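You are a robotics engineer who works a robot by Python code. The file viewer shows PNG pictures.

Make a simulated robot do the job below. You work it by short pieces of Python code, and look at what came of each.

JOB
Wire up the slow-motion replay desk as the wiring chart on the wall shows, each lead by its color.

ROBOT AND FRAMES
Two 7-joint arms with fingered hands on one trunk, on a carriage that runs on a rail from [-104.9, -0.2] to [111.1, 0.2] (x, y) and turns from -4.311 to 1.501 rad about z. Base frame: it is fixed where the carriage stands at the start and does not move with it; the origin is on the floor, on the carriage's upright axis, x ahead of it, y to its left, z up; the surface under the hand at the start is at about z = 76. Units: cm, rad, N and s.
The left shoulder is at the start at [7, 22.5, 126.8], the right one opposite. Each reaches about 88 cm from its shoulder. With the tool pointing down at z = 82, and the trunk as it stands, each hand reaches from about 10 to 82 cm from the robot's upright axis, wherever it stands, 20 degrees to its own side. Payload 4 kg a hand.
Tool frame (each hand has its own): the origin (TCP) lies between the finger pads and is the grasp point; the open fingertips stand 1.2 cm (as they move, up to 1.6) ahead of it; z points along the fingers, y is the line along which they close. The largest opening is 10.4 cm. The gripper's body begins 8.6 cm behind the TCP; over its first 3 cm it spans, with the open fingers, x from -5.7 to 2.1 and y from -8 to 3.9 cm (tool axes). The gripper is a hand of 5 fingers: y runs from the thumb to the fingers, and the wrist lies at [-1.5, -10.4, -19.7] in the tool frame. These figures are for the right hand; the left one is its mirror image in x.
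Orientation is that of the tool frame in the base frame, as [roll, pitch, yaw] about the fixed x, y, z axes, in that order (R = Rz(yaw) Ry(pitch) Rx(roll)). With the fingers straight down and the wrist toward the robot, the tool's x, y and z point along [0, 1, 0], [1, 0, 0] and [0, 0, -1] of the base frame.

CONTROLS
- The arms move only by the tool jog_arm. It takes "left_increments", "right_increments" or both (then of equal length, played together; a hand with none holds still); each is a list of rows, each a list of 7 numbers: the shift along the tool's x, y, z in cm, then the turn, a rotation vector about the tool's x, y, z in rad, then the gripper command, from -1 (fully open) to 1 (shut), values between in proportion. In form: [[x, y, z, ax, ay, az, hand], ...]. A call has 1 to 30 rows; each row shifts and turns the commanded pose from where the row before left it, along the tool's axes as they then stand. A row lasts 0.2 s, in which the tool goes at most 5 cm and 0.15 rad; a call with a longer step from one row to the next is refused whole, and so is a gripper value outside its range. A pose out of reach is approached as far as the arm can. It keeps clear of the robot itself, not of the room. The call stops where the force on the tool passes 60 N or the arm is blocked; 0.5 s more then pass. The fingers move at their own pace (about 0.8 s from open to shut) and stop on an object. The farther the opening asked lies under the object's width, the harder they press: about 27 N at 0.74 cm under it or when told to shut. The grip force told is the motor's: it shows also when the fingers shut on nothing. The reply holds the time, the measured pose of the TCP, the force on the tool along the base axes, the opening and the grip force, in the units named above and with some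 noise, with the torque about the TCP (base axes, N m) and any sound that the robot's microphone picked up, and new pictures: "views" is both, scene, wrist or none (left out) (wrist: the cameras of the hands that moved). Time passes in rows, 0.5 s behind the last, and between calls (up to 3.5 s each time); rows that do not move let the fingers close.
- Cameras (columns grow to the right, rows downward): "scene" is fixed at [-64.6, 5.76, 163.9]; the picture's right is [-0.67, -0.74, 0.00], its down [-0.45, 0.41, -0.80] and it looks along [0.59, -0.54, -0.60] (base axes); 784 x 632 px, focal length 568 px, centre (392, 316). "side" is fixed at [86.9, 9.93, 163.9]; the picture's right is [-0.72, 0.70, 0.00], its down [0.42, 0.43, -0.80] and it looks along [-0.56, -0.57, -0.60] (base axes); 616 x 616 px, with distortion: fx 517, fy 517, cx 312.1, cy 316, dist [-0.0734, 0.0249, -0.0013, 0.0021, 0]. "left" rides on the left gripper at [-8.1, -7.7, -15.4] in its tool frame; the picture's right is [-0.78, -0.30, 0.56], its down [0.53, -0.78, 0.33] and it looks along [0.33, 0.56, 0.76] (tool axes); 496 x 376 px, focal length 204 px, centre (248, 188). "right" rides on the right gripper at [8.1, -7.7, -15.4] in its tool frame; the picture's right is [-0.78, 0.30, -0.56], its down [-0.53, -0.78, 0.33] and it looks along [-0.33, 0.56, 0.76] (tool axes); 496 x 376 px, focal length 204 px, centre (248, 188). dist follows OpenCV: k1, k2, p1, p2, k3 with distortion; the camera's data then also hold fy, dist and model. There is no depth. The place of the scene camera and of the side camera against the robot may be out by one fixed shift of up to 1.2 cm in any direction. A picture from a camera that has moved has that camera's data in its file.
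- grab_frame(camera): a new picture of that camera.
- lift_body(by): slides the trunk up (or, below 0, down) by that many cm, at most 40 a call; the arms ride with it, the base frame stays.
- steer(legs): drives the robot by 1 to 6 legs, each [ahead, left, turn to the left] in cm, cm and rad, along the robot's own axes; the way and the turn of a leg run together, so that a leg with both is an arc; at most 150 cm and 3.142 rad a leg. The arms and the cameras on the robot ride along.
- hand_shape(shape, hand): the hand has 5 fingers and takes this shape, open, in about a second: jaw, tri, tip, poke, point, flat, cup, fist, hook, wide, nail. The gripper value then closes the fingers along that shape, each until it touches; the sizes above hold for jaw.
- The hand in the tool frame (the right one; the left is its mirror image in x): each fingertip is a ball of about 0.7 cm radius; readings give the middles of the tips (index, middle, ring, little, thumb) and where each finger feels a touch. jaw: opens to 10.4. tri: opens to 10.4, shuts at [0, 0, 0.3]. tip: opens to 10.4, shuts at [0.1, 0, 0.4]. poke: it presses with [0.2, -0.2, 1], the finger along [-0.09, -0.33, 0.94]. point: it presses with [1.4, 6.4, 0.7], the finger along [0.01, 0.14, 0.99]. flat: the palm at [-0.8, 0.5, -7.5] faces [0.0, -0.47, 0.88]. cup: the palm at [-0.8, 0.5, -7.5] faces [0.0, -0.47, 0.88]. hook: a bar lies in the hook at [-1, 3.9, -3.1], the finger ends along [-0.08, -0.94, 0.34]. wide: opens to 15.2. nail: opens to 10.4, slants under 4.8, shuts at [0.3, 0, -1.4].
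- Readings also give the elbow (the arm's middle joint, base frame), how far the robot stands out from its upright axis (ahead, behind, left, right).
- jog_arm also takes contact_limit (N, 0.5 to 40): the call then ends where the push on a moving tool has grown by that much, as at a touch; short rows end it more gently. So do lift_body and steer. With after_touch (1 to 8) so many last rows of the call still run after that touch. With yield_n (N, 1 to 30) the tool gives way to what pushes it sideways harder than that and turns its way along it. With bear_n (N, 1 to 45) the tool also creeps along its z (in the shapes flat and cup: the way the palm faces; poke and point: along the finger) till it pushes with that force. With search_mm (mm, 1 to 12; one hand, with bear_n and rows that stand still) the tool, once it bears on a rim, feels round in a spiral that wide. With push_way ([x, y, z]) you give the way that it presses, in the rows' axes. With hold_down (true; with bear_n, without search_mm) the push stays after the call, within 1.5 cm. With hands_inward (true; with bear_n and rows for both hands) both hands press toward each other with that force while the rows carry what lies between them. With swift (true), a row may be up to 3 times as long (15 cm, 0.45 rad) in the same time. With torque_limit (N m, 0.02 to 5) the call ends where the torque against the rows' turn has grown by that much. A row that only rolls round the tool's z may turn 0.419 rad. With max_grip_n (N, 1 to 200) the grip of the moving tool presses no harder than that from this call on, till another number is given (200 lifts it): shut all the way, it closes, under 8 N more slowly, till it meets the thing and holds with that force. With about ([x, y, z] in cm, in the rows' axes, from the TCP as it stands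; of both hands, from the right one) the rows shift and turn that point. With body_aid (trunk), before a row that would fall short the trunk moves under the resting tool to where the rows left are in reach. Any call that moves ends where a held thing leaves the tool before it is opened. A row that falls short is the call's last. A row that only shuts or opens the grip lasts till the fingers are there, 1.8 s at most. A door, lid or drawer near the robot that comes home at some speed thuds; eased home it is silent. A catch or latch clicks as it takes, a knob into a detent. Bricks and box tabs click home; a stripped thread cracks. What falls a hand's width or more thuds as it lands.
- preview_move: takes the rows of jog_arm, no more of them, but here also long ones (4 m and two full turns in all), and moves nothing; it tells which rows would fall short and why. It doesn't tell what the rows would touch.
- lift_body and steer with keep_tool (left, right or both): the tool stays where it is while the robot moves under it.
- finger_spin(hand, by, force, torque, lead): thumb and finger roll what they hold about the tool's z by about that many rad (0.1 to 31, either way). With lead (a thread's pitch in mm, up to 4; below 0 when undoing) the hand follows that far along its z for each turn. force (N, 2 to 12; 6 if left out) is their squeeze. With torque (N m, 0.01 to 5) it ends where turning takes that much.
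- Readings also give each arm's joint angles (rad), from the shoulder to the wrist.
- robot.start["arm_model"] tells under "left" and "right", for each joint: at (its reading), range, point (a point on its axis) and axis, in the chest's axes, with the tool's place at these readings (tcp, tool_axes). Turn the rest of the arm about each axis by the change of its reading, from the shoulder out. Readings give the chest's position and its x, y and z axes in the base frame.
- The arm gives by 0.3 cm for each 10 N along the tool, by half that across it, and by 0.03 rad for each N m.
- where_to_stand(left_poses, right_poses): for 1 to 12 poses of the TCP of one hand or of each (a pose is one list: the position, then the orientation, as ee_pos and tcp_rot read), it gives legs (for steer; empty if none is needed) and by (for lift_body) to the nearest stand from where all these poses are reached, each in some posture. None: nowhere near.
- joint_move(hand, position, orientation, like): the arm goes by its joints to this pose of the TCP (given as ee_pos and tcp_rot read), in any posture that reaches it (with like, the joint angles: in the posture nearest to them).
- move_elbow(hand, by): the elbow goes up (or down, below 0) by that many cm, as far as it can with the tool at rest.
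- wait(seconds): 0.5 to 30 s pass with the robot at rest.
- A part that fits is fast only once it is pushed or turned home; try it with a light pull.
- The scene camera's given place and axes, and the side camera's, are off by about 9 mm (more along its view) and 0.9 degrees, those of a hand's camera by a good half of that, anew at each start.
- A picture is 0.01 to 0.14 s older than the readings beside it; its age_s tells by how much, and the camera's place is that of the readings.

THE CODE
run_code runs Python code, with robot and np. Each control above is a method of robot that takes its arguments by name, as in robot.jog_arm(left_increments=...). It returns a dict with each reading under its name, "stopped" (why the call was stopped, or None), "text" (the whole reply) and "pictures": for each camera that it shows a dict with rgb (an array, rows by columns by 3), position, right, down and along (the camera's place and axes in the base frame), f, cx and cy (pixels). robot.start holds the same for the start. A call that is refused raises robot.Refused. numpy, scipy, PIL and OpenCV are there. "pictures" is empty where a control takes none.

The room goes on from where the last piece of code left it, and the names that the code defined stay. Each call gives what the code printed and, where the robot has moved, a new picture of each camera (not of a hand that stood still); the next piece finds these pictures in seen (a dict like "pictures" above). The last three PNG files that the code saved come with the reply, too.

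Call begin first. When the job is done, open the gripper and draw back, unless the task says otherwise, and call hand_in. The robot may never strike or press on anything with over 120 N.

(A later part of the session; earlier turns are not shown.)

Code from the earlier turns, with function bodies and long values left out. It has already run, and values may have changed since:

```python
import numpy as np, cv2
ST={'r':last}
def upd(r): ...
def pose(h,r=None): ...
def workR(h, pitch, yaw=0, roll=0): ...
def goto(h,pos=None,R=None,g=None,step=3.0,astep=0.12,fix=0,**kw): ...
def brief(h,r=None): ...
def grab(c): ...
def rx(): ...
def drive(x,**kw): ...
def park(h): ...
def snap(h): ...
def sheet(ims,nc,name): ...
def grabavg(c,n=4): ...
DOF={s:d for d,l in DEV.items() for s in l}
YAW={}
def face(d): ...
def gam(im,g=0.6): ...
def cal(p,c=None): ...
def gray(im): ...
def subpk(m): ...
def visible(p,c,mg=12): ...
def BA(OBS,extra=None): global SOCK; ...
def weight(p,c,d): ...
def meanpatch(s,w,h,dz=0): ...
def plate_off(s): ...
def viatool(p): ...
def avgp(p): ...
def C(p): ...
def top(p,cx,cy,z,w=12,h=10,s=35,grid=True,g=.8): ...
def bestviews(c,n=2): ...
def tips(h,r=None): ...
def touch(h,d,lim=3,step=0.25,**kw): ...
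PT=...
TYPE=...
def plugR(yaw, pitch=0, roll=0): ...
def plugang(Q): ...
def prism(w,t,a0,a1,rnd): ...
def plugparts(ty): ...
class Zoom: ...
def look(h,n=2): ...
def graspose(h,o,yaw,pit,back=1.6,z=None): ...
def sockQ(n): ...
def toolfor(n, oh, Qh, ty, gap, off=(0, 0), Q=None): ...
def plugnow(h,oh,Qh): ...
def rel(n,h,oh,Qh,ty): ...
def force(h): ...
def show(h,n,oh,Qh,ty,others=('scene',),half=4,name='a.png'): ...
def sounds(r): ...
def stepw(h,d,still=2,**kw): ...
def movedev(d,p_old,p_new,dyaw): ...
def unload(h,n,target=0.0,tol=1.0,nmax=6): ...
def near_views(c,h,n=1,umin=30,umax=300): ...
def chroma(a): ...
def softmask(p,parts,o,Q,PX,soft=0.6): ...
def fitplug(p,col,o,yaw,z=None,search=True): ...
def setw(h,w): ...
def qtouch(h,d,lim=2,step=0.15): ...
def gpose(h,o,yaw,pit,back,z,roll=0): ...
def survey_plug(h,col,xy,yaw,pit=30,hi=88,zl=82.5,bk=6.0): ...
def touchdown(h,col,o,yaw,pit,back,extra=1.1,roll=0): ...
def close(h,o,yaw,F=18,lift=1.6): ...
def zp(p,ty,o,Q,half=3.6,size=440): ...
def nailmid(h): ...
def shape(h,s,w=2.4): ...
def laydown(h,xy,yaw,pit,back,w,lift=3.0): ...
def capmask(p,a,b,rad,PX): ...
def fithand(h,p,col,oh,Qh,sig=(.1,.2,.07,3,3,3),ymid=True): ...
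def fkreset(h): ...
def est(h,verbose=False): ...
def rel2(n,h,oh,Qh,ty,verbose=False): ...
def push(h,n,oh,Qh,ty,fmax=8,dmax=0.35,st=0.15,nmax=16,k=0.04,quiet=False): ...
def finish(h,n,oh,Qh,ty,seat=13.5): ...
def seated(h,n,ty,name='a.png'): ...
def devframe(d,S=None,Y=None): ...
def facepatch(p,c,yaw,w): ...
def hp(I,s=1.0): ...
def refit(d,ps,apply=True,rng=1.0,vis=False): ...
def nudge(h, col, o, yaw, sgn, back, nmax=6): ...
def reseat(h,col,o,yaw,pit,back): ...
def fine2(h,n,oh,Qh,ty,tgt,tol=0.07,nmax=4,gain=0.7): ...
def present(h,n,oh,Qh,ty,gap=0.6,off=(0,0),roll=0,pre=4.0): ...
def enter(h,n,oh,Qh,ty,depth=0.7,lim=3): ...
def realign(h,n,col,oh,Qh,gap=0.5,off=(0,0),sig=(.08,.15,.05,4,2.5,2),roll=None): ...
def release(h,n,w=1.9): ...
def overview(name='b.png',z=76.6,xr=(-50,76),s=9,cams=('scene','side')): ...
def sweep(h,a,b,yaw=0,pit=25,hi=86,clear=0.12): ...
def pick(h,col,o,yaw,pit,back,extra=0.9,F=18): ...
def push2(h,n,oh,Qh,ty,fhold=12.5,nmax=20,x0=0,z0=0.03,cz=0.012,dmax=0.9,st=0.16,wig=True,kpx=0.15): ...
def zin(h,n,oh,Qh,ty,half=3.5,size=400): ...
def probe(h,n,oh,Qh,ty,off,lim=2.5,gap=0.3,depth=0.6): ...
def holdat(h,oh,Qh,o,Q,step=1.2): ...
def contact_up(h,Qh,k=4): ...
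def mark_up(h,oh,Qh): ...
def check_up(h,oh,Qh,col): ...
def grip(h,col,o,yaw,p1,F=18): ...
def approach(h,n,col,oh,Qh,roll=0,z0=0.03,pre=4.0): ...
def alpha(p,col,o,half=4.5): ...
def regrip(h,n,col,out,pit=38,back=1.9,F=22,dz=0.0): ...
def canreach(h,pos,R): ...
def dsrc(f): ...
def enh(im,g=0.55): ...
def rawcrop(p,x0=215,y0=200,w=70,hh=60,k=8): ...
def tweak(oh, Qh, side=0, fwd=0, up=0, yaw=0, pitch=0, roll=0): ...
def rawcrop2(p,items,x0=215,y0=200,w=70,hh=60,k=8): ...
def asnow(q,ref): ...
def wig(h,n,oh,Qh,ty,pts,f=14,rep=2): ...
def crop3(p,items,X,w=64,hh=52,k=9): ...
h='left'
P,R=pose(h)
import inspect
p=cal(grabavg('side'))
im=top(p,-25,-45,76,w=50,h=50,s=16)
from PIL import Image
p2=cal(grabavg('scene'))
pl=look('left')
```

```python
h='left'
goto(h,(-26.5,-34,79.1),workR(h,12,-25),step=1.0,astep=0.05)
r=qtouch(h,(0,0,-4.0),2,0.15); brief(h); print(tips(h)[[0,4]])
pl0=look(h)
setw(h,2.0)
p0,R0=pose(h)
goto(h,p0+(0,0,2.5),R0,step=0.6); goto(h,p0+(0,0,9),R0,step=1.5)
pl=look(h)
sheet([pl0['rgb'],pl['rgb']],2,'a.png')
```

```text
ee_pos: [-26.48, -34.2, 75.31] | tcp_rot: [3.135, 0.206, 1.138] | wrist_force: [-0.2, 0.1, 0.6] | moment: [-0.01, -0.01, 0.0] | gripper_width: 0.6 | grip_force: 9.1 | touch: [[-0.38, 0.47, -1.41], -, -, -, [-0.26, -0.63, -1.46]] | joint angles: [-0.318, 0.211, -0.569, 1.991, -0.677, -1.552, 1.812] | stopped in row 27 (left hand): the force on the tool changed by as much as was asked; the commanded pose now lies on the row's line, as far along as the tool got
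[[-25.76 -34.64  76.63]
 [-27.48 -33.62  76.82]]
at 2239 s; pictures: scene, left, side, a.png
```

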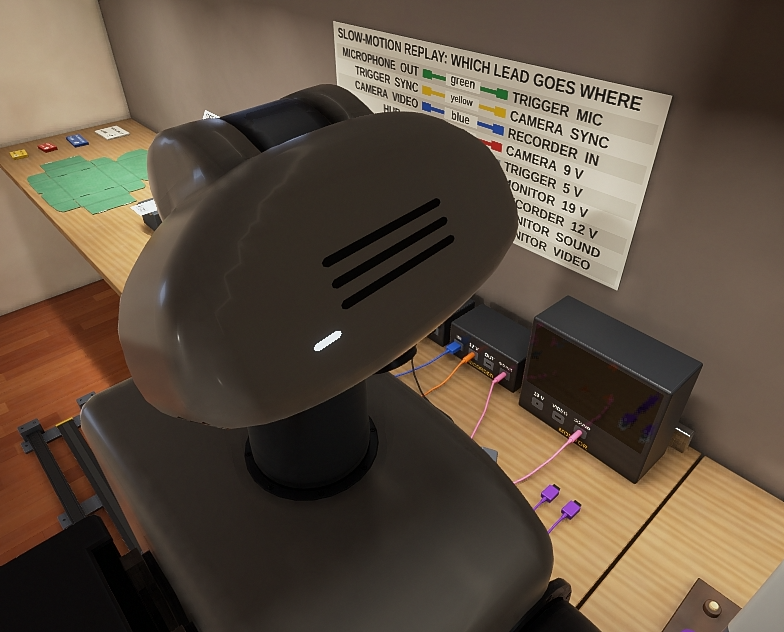

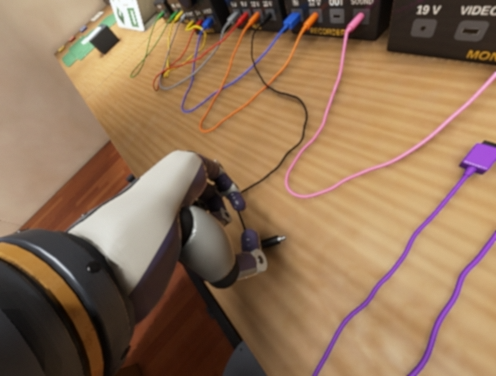

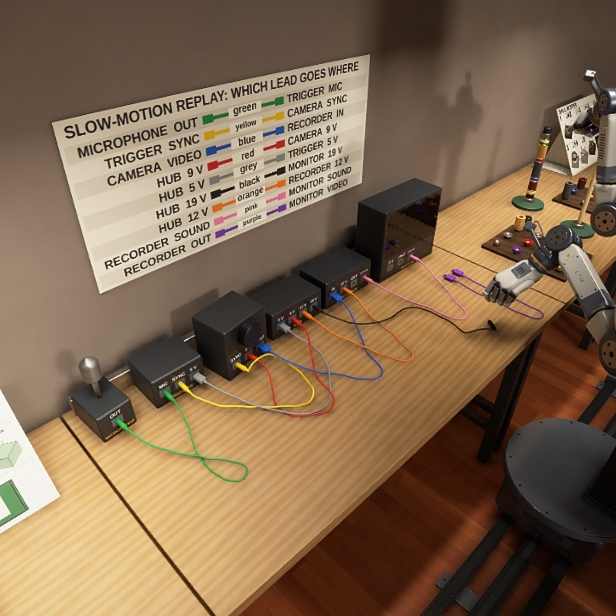

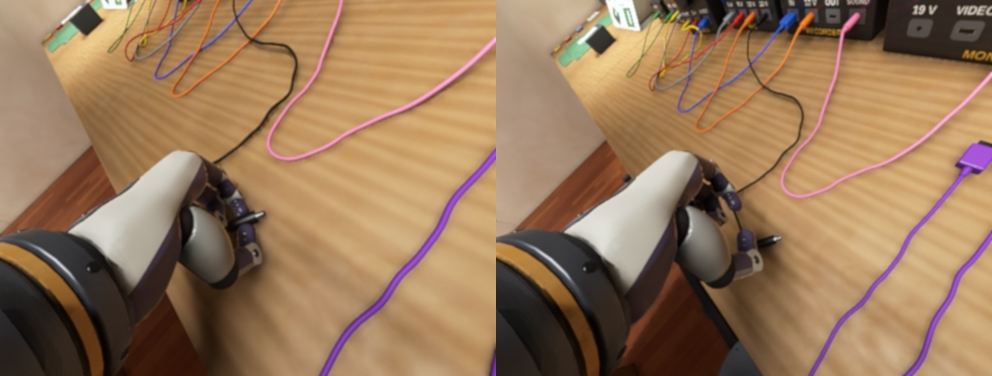

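```python
park('left')
drive(6)
park('right')
print(rx(),pose('right')[0],pose('left')[0])
h='right'
p=cal(grabavg('side'))
pr=look('right')
Image.fromarray(top(p,-25,-38,76.5,w=24,h=20,s=30)).save('a.png')
Image.fromarray(top(pr,-25,-38,76.5,w=24,h=20,s=30)).save('b.png')
```

```text
goto off by 3.94 0.008
goto off by 25.37 0.565
5.31 [-34.85 -49.94 106.  ] [ 25.31 -36.74  97.41]
at 2246 s; pictures: scene, right, left, side, a.png, b.png
```

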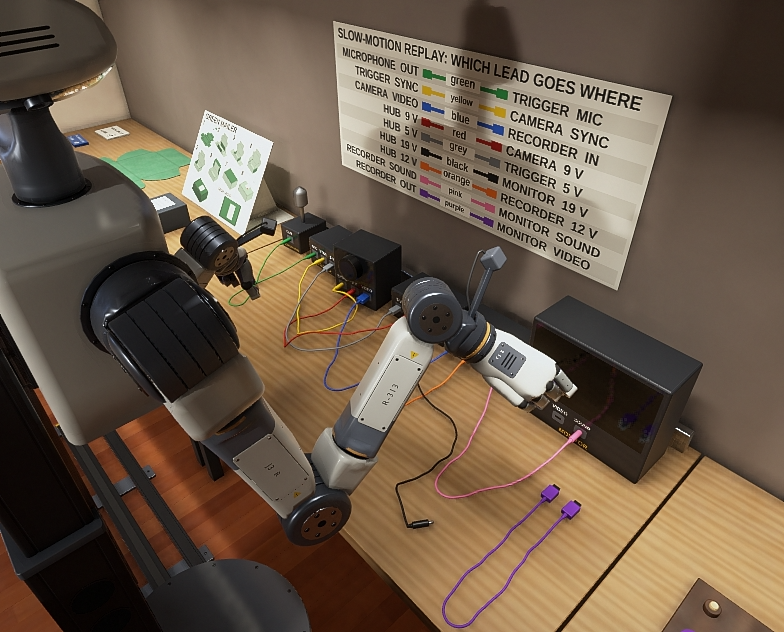

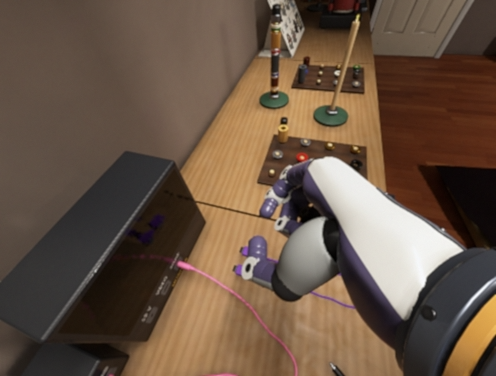

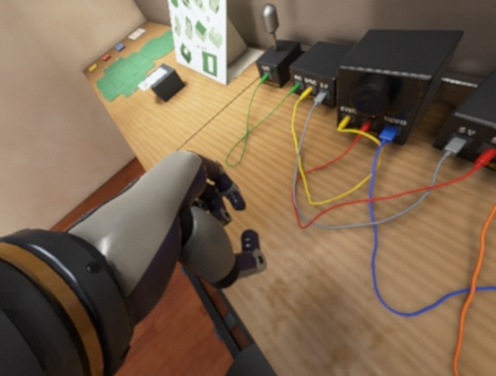

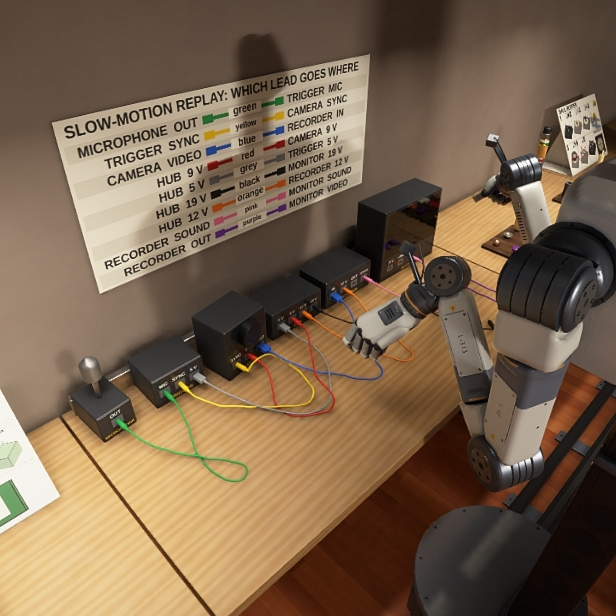

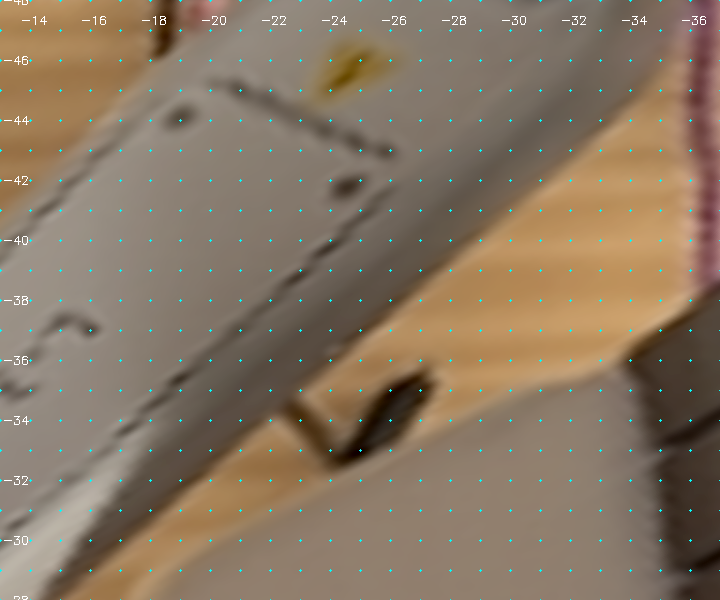

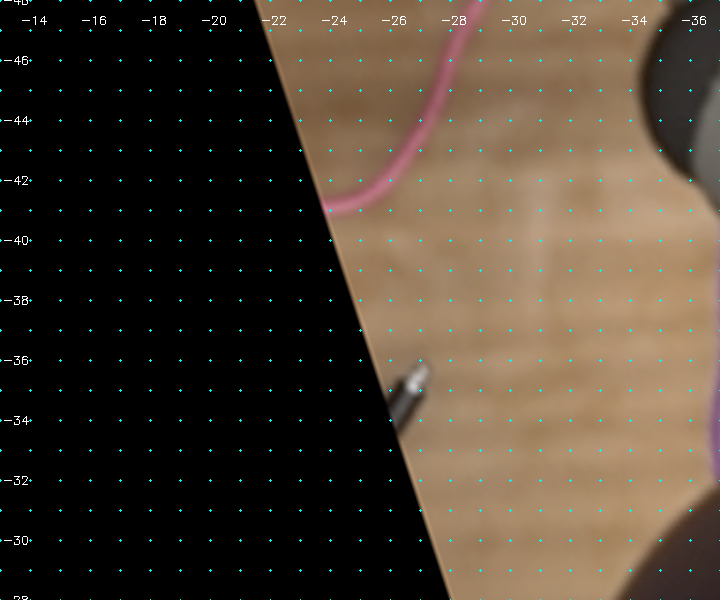

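```python
r=robot.wait(seconds=0.5); upd(r); print(r['text'])
print(dsrc(goto))
print([ (j['range']) for j in robot.start['arm_model']['left']['joints']] if 'joints' in robot.start['arm_model']['left'] else robot.start['arm_model']['left'].keys())
```

```text
clock: 2246.8
left_ee_pos: [25.36, -36.77, 97.4]
left_tcp_rot: [3.121, 0.269, 1.185]
left_wrist_force: [0.2, 0.2, -0.6]
left_mean force: [-0.13, 0.26, -0.33]
left_moment: [0.0, -0.02, 0.01]
left_gripper_width: 2.1
left_grip_force: 0.1
left_shape: nail
left_fingertips: [[-0.28, 1.81, -1.39], [0.84, -0.38, -4.74], [2.52, -0.7, -5.51], [3.62, -0.76, -6.23], [-0.27, -1.82, -1.47]]
left_joint angles: [-0.119, -0.028, -0.424, 2.51, -0.843, -1.995, 1.175]
left_elbow: [25.8, -5.06, 93.28]
right_ee_pos: [-34.84, -49.99, 105.94]
right_tcp_rot: [-3.135, -0.699, -1.571]
right_wrist_force: [0.4, 0.2, 0.1]
right_mean force: [-0.08, 0.07, -0.08]
right_moment: [-0.03, 0.01, 0.01]
right_gripper_width: 1.91
right_grip_force: 0.0
right_shape: nail
right_fingertips: [[0.39, 1.61, -1.38], [-0.94, -0.39, -4.75], [-2.5, -0.67, -5.56], [-3.63, -0.74, -6.23], [0.33, -1.74, -1.52]]
right_joint angles: [0.244, 0.082, 0.202, 2.286, -0.466, -1.73, 1.318]
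right_elbow: [-21.06, -16.81, 95.03]
trunk travel left (down, up): [-76.7, 17.3]
robot x, y, heading: [5.31, 0.17, -1.583]
stands out: [51.0, 22.8, 128.1, 132.3]
chest position: [5.23, -0.12, 127.26]
chest axes: [[-0.0149, -0.9999, 0.0], [0.9999, -0.0149, 0.0001], [-0.0001, 0.0, 1.0]]
pose + NULL h () =>('p0', 'R0'); pos if p0 np array pos float () =>('pos', 'R'); if R0 R =>R; g if G h [] g =>g; jog + NULL h rows_to + NULL p0, R0 pos, R g, step astep () kw () =>r; range + NULL fix () for =>k; pose + NULL h () =>('p0', 'R0'); r 'stopped' [] if np linalg norm + NULL|self p0, pos - () 0.1 bool(<) if Rot from_matrix R0 T R @ () magnitude + NULL|self () 0.012 bool(<) if jog + NULL h rows_to + NULL p0, R0 pos, R g, step astep () kw () =>r; pose + NULL h () =>('p0', 'R0'); np linalg norm + NULL|self p0, pos - () =>e; Rot from_matrix R0 T R @ () magnitude + NULL|self () =>ea; e 0.4 bool(>) if ea 0.03 bool(>) if r 'stopped' [] if print + NULL 'goto off by' round + NULL e 2 () round + NULL ea 3 () () r ret
dict_keys(['at', 'range', 'point', 'axis', 'slides', 'tcp', 'tool_axes'])
at 2247 s; pictures: scene, side
```

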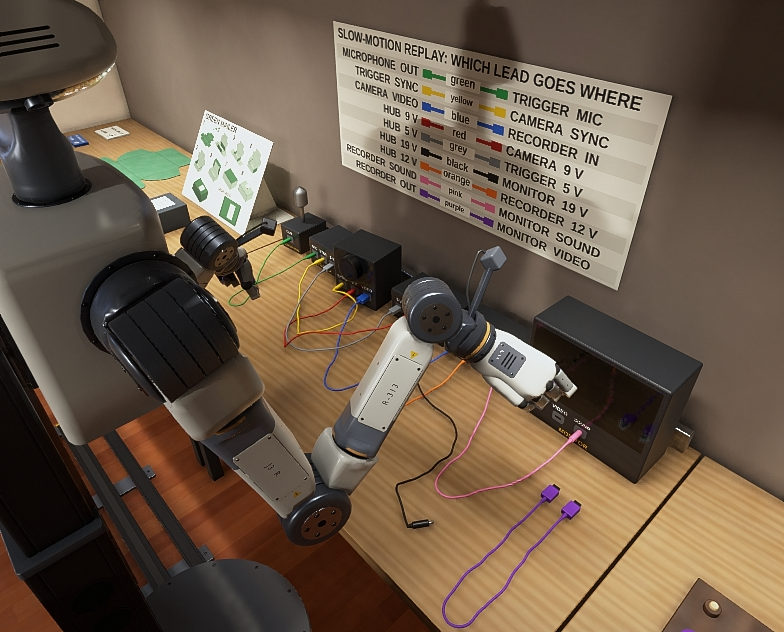

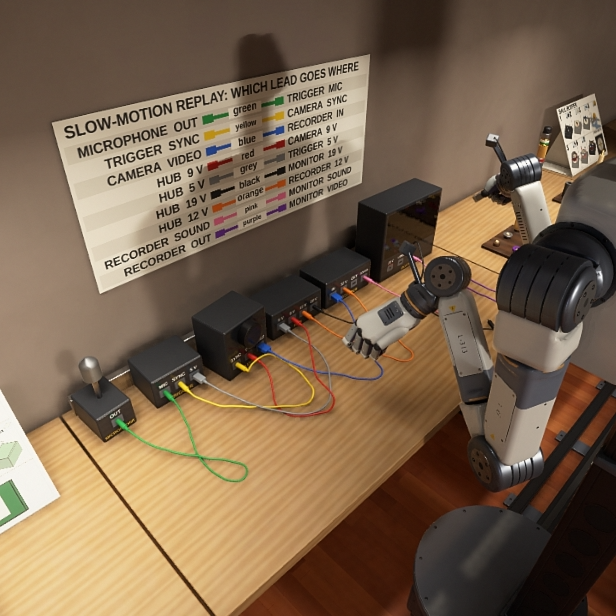

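```python
print(robot.start['arm_model']['left']['range'])
goto('left',(32,-46,97),workR('left',30,-10))
park('left'); print(pose('left')[0], ST['r']['left_joint angles'])
h='right'; col='black'; ty=TYPE[col]; n='m19'
p,o,yaw,s=survey_plug(h,col,(-26.7,-35.1),-30,pit=28)
print(o,yaw)
sheet([zp(p,ty,o,plugR(yaw),size=5), p['rgb']],2,'a.png')
Image.fromarray(top(p,-25,-35,76.5,w=16,h=14,s=40)).save('b.png')
```

```text
[[-1.15192, 2.96706], [-0.40143, 2.56563], [-2.56563, 2.56563], [0.03491, 2.51327], [-2.86234, 2.86234], [-2.00713, 2.00713], [-3.00197, 3.00197]]
[ 45.5  -49.93 105.99] [0.209, 0.22, 0.187, 2.299, -0.379, -1.796, 1.429]
goto off by 0.54 0.004
goto off by 0.54 0.005
fit [-26.63 -35.1   76.5 ] -34.3 0.86
[-26.63 -35.1   76.5 ] -34.31339937751468
at 2255 s; pictures: scene, right, left, side, a.png, b.png
```

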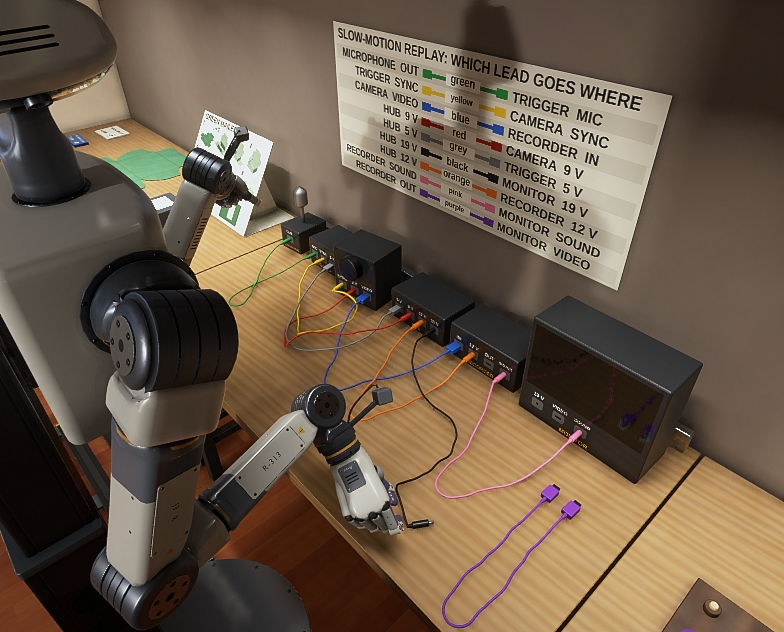

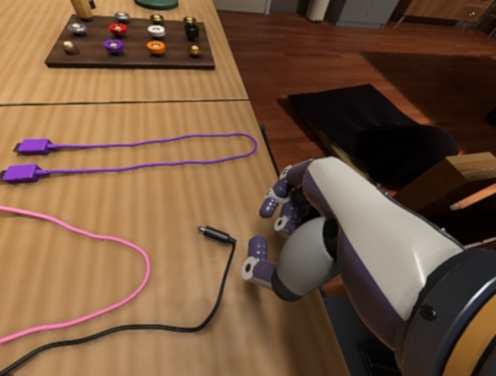

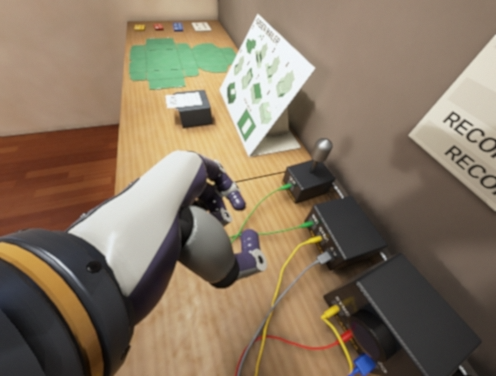

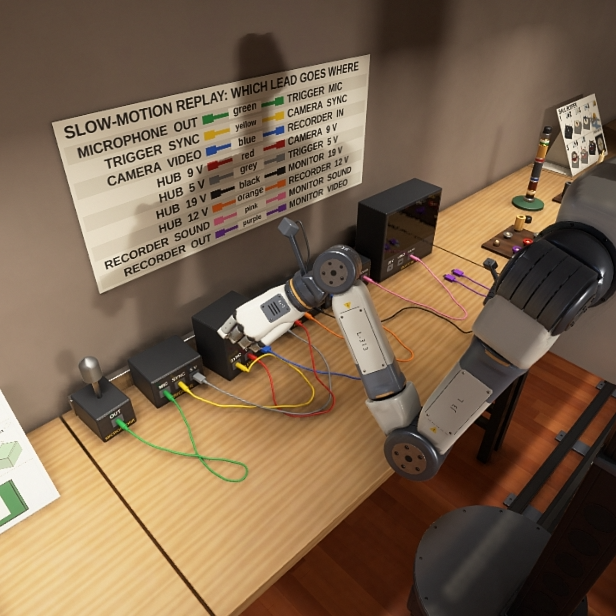

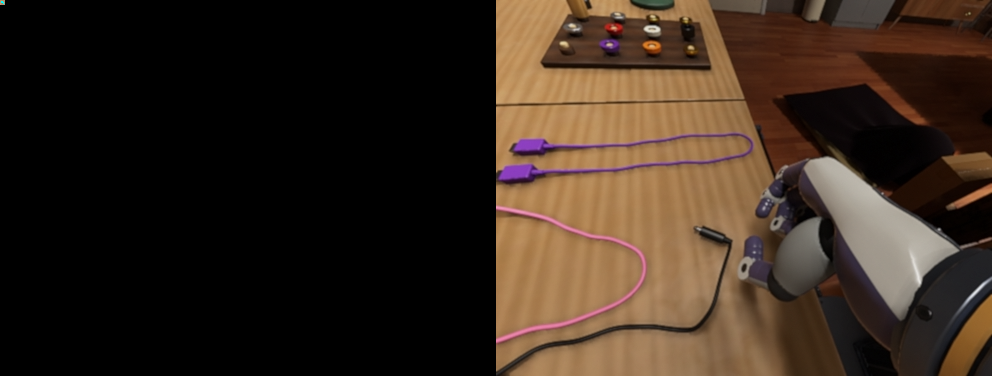

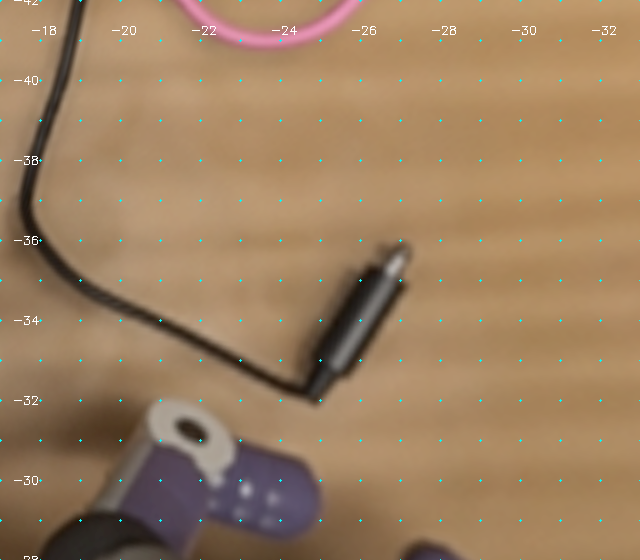

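```python
print(ST['r']['right_joint angles'], PT[ty], dsrc(zp))
t,R=gpose(h,o,yaw,28,1.7,76.5) if False else (None,None)
print(dsrc(gpose)); print(dsrc(grip))
```

```text
[-0.4, -0.019, -0.244, 2.089, -0.913, -1.778, 2.309] {'w': 1.1, 't': 1.1, 'L': 2.8, 'pw': 0.55, 'pt': 0.55, 'pl': 0.9, 'rnd': True} Zoom + NULL p, o Q None None 1 [] 0.8 * - half, size () plug + NULL|self ty, o Q () im ret
workR + NULL h, pit yaw, roll () =>R; np array + NULL|self o float () plugR + NULL yaw () None None 1 [] back * - =>('c', 'z'); c 2 =>None; c, R nailmid + NULL h () @ - R ret
TYPE col [] =>ty; close + NULL h, o yaw, F () =>('oh', 'Qh'); =>('p2', 'p3'); fithand + NULL h, p3 col, oh Qh () =>('oh', 'Qh'); plugnow + NULL h, oh Qh () =>('oo', 'Q'); mark_up + NULL h, oh Qh () sheet + NULL zp + NULL p1, ty o plugR + NULL yaw () 360 ('size',) () zp + NULL p3, ty oo, Q 360 ('size',) () 2 'c.png' () oh, Qh ret
at 2255 s; pictures: none, as the robot has not moved
```

```python
res=pick(h,col,o,yaw,28,1.7)
print(res)
if res is not None:
    oh,Qh=res
```

```text
touch True [None, None, None, None, [-0.18, -2.04, -0.71]] tips rel [[-1.74, -1.59, 0.29], [1.63, -1.73, 0.4]] z [76.79 76.9 ] q [-0.26, 0.012, -0.204, 1.834, -0.82, -1.74, 2.452]
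shut w 0.77 4.3 [[0.13, 0.82, -1.05], None, None, None, [0.3, -0.7, -1.41]]
held w 0.57 8.4 [[0.4, 0.5, -1.24], None, None, None, [0.28, -0.7, -1.41]] [0.29, 0.88, -1.37] [0.26, -1.17, -1.5]
inhand d(side,fwd,up,yaw,pitch,roll) [-0.01 -0.04  0.01  4.95 -2.81 -0.26] tip shift [ 0.22 -0.05 -0.12]
up0 1.38 1.15
(array([ 1.63, -0.29, -0.36]), array([[-0.08,  0.85,  0.51],
       [-1.  , -0.09, -0.  ],
       [-0.04,  0.51, -0.86]]))
at 2272 s; pictures: scene, right, side, c.png
```

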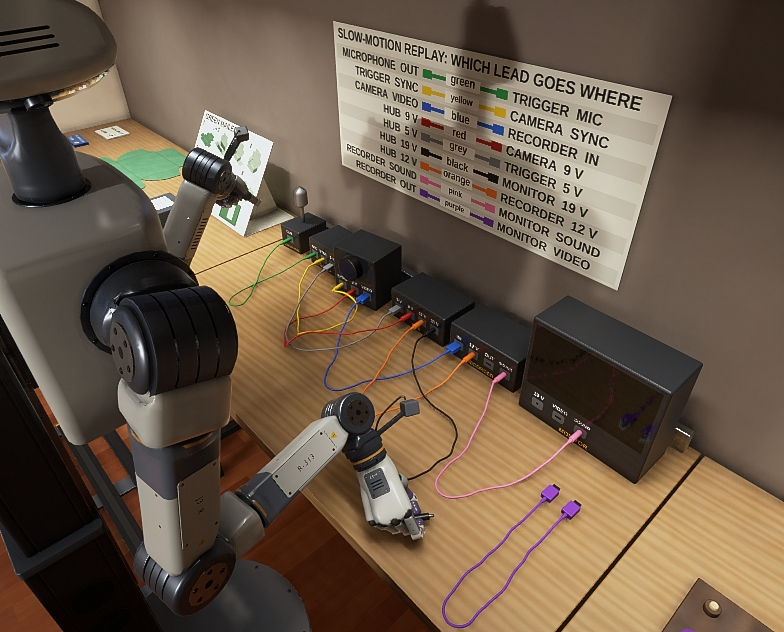

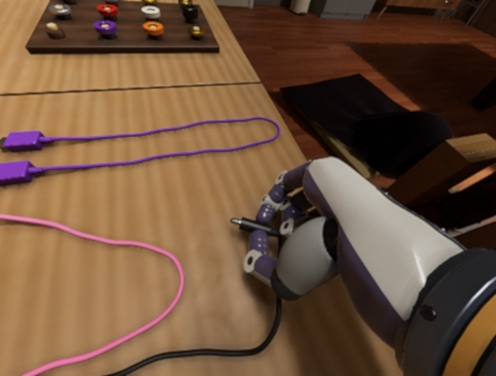

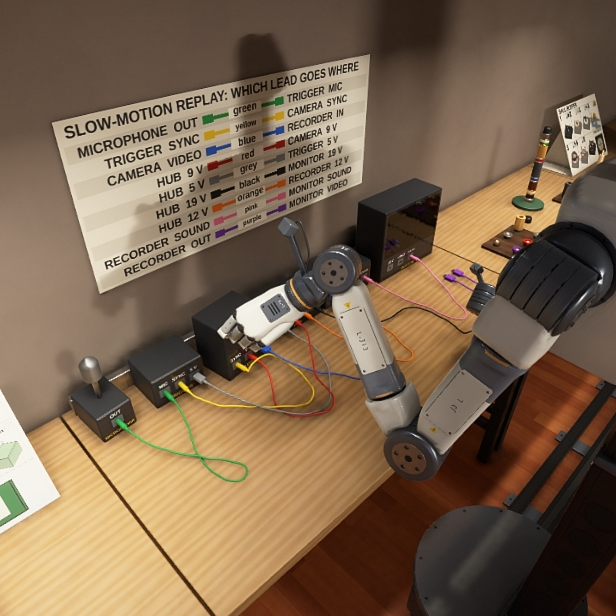

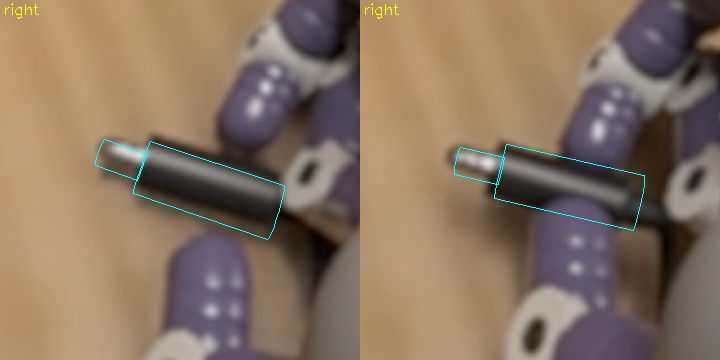

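```python
p0,R0=pose(h)
goto(h,(p0[0],p0[1],81.0),R0,step=0.8)
Q=plugR(YAW[DOF[n]],0,0)
t,R=toolfor(n,oh,Qh,ty,14,(0,1.0),Q)
r=goto(h,t,R,step=1.2,astep=0.06); brief(h)
p=look(h)
oh1,Qh1=fithand(h,p,col,oh,Qh)
oo,Qq=plugnow(h,oh1,Qh1); print(oo,plugang(Qq))
sheet([zp(p,ty,*plugnow(h,oh,Qh),size=450),zp(p,ty,oo,Qq,size=450)],2,'a.png')
```

```text
ee_pos: [-23.9, -52.7, 79.63] | tcp_rot: [-3.138, -0.538, -1.678] | wrist_force: [-0.2, -0.2, -0.2] | moment: [0.01, -0.03, -0.01] | gripper_width: 0.56 | grip_force: 8.1 | touch: [[0.43, 0.5, -1.15], -, -, -, [0.34, -0.71, -1.32]] | joint angles: [0.12, 0.206, -0.38, 1.646, -0.567, -1.56, 2.194]
inhand d(side,fwd,up,yaw,pitch,roll) [ 0.08  0.01 -0.05 -2.24  0.14  0.01] tip shift [-0.02  0.01 -0.04]
[-23.73 -53.9   80.75] [-3.07  0.09  0.03]
at 2278 s; pictures: scene, right, side, a.png
```

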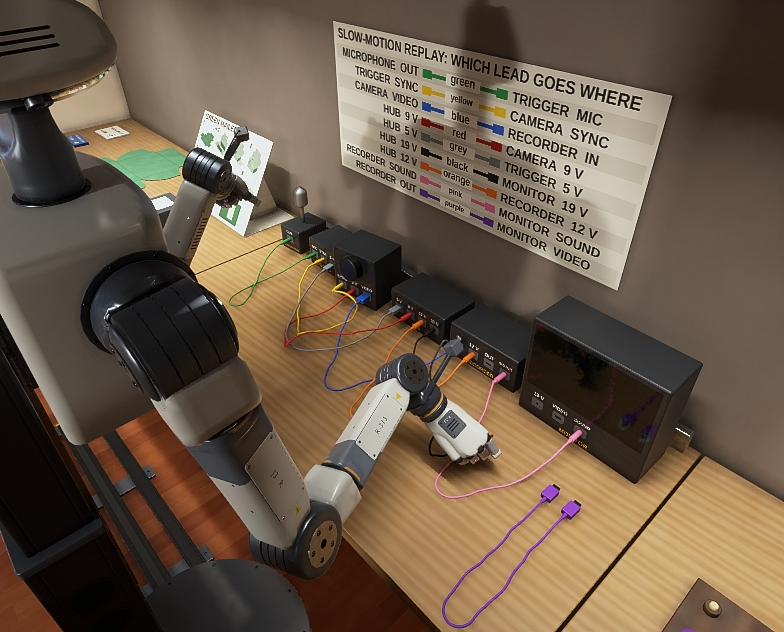

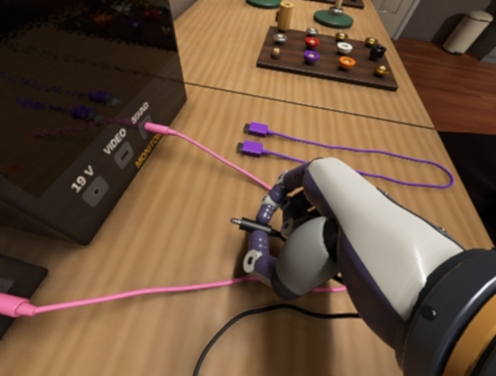

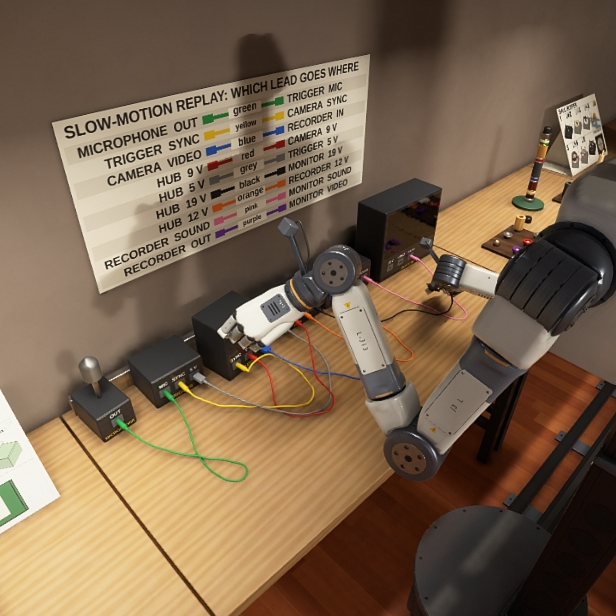

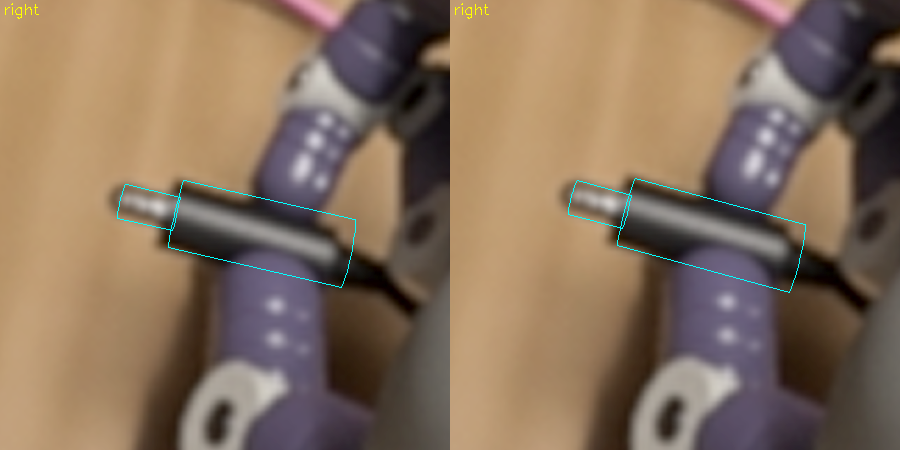

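```python
oh,Qh=tweak(oh1,Qh1,fwd=0.08,up=-0.03)
ok=present(h,n,oh,Qh,ty,gap=0.8,off=(0,0.03),roll=0,pre=4)
print(ok)
im=zin(h,n,oh,Qh,ty,3,600)
sheet(im,2,'a.png')
```

```text
presented [-0.05 -0.76  0.04] [-1.21  0.09 -0.02] q [0.513, 0.175, -0.485, 1.1, -0.44, -1.377, 2.26] [[0.41, 0.51, -1.19], None, None, None, [0.19, -0.65, -1.46]]
True
Traceback (most recent call last):
  File "code210", line 5, in <module>
    sheet(im,2,'a.png')
    ~~~~~^^^^^^^^^^^^^^
  File "code12", line 26, in sheet
    for k,i in enumerate(ims): o[k//nc*h:k//nc*h+i.shape[0],k%nc*w:k%nc*w+i.shape[1]]=i
                               ~^^^^^^^^^^^^^^^^^^^^^^^^^^^^^^^^^^^^^^^^^^^^^^^^^^^^^
ValueError: could not broadcast input array from shape (600,3) into shape (600,3,3)
at 2283 s; pictures: scene, right, side
```

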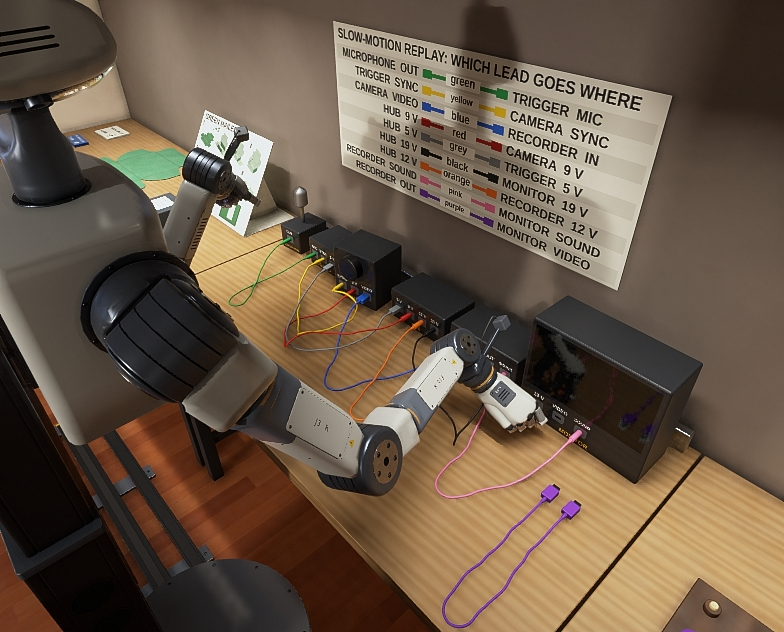

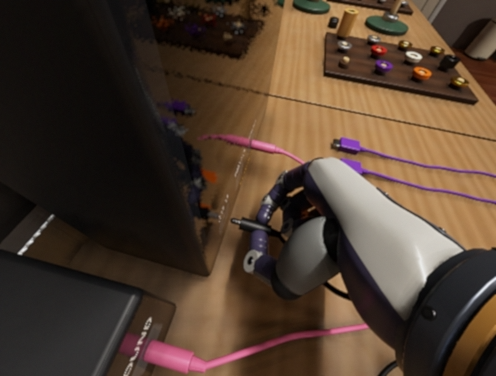

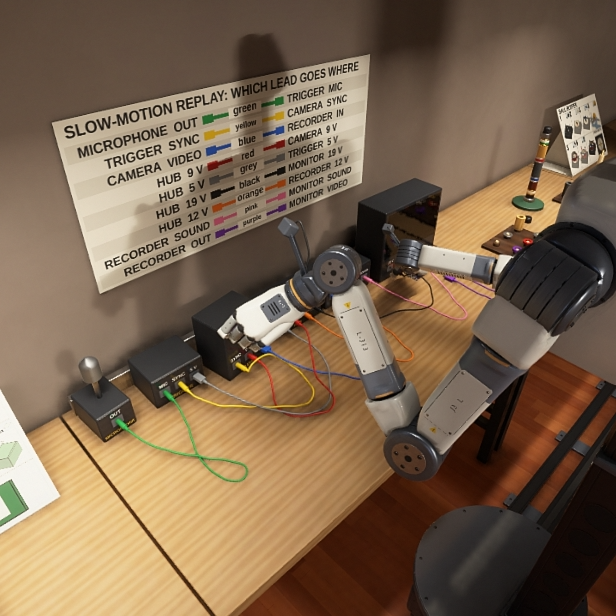

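```python
i0=zin(h,n,oh,Qh,ty,3,450)
e,F=probe(h,n,oh,Qh,ty,(0,0.03),lim=2.5)
sheet([i0,zin(h,n,oh,Qh,ty,3,450)],2,'a.png')
```

```text
probe (0, 0.03) from [-0.01 -0.28 -0.02] to [ 0.06 -0.02 -0.  ] F [-0.89  0.23  0.04] True []
at 2288 s; pictures: scene, right, side, a.png
```

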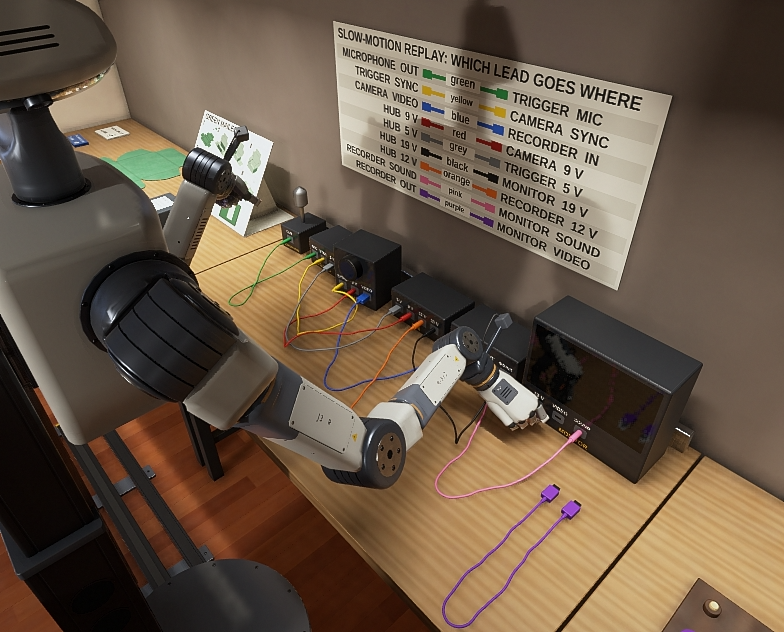

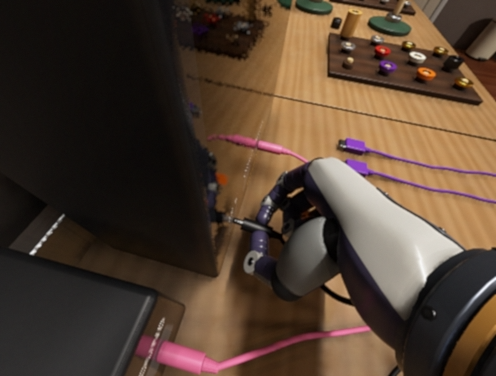

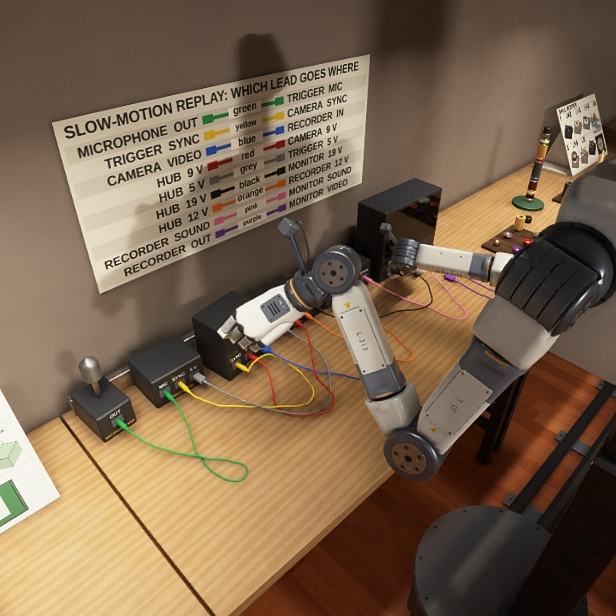

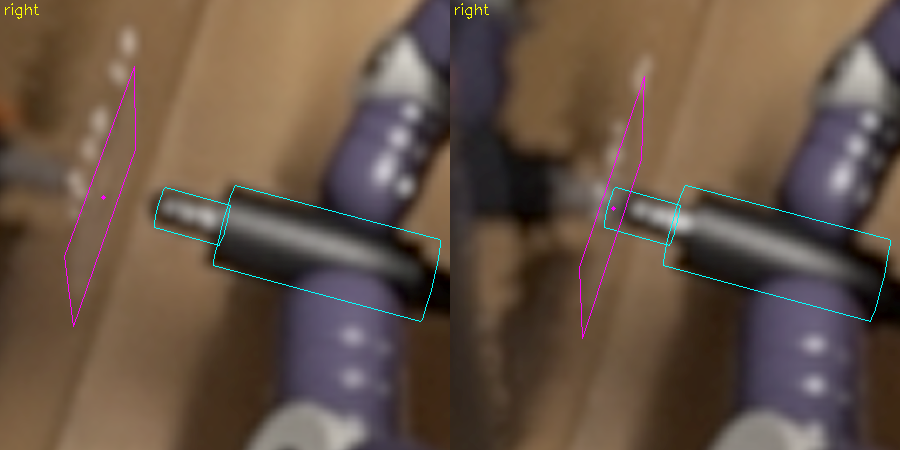

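```python
brief(h); print(ST['r']['right_fingertips'])
print(dsrc(crop3)); print(dsrc(rawcrop2)); print(dsrc(asnow))
pA=look(h)
import cv2
def rc(p,cx=250,cy=225,w=90,hh=60,s=8):
    a=p['rgb'][cy-hh//2:cy+hh//2,cx-w//2:cx+w//2]
    return cv2.resize(np.ascontiguousarray(a),None,fx=s,fy=s,interpolation=cv2.INTER_CUBIC)
sheet([rc(p),rc(pA)],1,'a.png')
```

```text
ee_pos: [-24.41, -66.46, 78.6] | tcp_rot: [-3.139, -0.54, -1.643] | wrist_force: [1.0, 0.1, 0.3] | mean force: [1.06, -0.01, -0.14] | moment: [0.04, 0.03, 0.04] | gripper_width: 0.52 | grip_force: 8.8 | touch: [[0.29, 0.31, -1.19], -, -, -, [0.31, -0.68, -1.36]] | joint angles: [0.541, 0.171, -0.504, 1.056, -0.428, -1.363, 2.274]
[[0.41, 0.76, -1.25], [-0.85, -0.15, -5.9], [-2.5, -0.49, -6.58], [-3.77, -0.49, -6.94], [0.34, -1.32, -1.51]]
proj + NULL p, X () 0 [] =>uv; int + NULL uv 0 [] w 2 / - () =>x0; int + NULL uv 1 [] hh 2 / - () =>y0; rawcrop2 + NULL p, items x0, y0 w, hh k () ret
rawcrop + NULL p, x0 y0, w hh, k () copy + NULL|self () =>im; items for =>('o_', 'Q_'); =>c; PT ty [] =>K; K 'w' [] neg 2 / 0 K 't' [] 2 / K 'w' [] 2 / 0 K 't' [] 2 / K 'w' [] 2 / K 'L' [] neg K 't' [] 2 / K 'w' [] neg 2 / K 'L' [] neg K 't' [] 2 / K 'pw' [] neg 2 / 0 K 'pt' [] 2 / K 'pw' [] neg 2 / K 'pl' [] K 'pt' [] 2 / K 'pw' [] 2 / K 'pl' [] K 'pt' [] 2 / K 'pw' [] 2 / 0 K 'pt' [] 2 / for =>pts; np array + NULL|self pts q for =>q; proj + NULL p, o_ Q_ np array + NULL|self q () @ + () 0 [] =>q; () =>uv; uv, x0 y0 - 0.5 + k * =>uv; cv2 polylines + NULL|self im np round + NULL|self uv () astype + NULL|self np int32 () True c 1 cv2 LINE_AA () im ret =>q;
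dict + NULL ref () =>('qq', 'q'); 'rgb' [] qq 'rgb' =>None; qq ret
at 2289 s; pictures: scene, side, a.png
```

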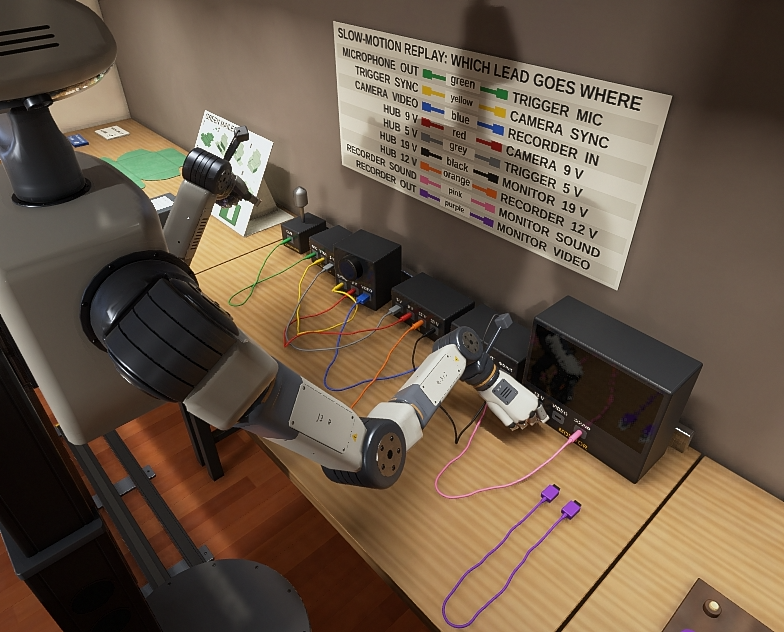

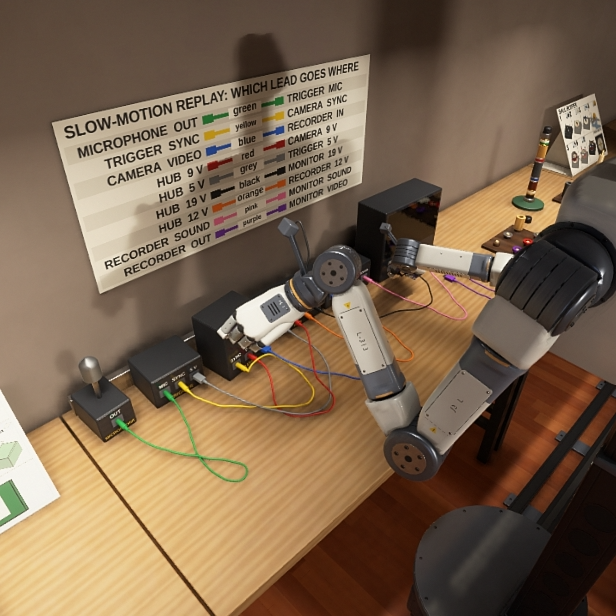

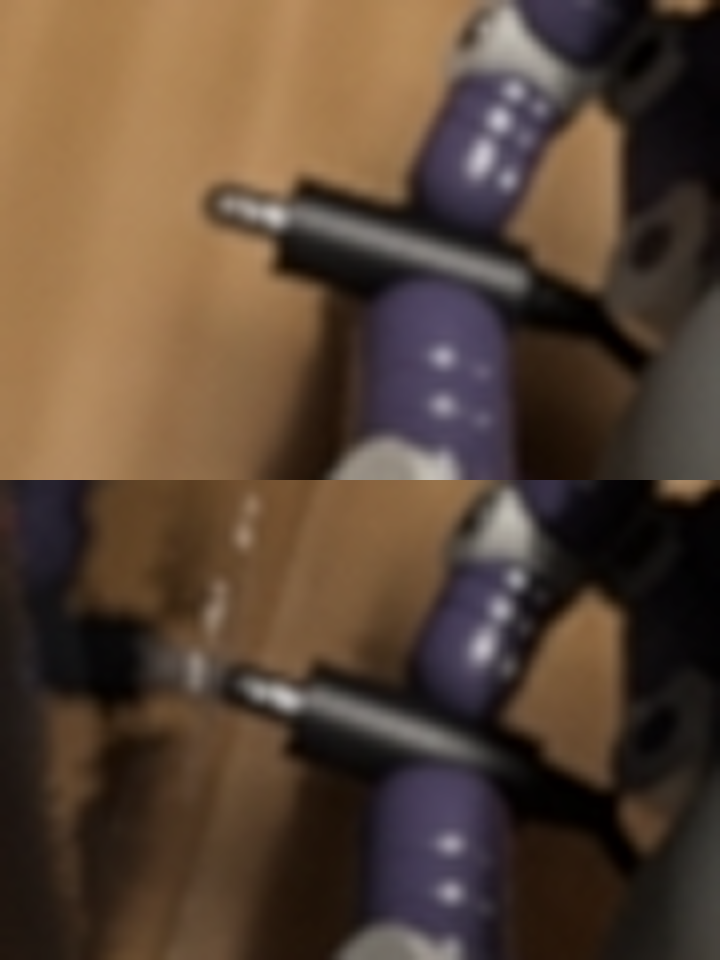

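```python
oh,Qh=tweak(oh,Qh,fwd=-0.12)
s=push2(h,n,oh,Qh,ty,fhold=6,wig=False,nmax=7,x0=-0.05)
brief(h); print(ST['r']['right_fingertips'][0],ST['r']['right_fingertips'][4])
pB=look(h)
sheet([rc(pA),rc(pB)],1,'a.png')
```

```text
[0.01 -0.01 -0.10|1.0 -1.5 -0.3] [0.08 0.07 -0.10|1.3 -2.6 -0.0] [0.13 0.15 -0.03|0.5 -5.1 -1.1] w 0.48 18.1
ee_pos: [-24.33, -66.5, 78.58] | tcp_rot: [-3.141, -0.538, -1.644] | wrist_force: [1.9, 5.4, -0.7] | mean force: [0.63, 5.09, -1.07] | moment: [-0.06, 0.01, 0.01] | gripper_width: 0.48 | grip_force: 18.1 | touch: [[0.36, 0.47, -1.02], -, -, -, [0.42, -0.67, -1.12]] | joint angles: [0.553, 0.164, -0.504, 1.035, -0.429, -1.358, 2.276]
[0.39, 0.81, -1.38] [0.32, -1.22, -1.56]
at 2293 s; pictures: scene, side, a.png
```

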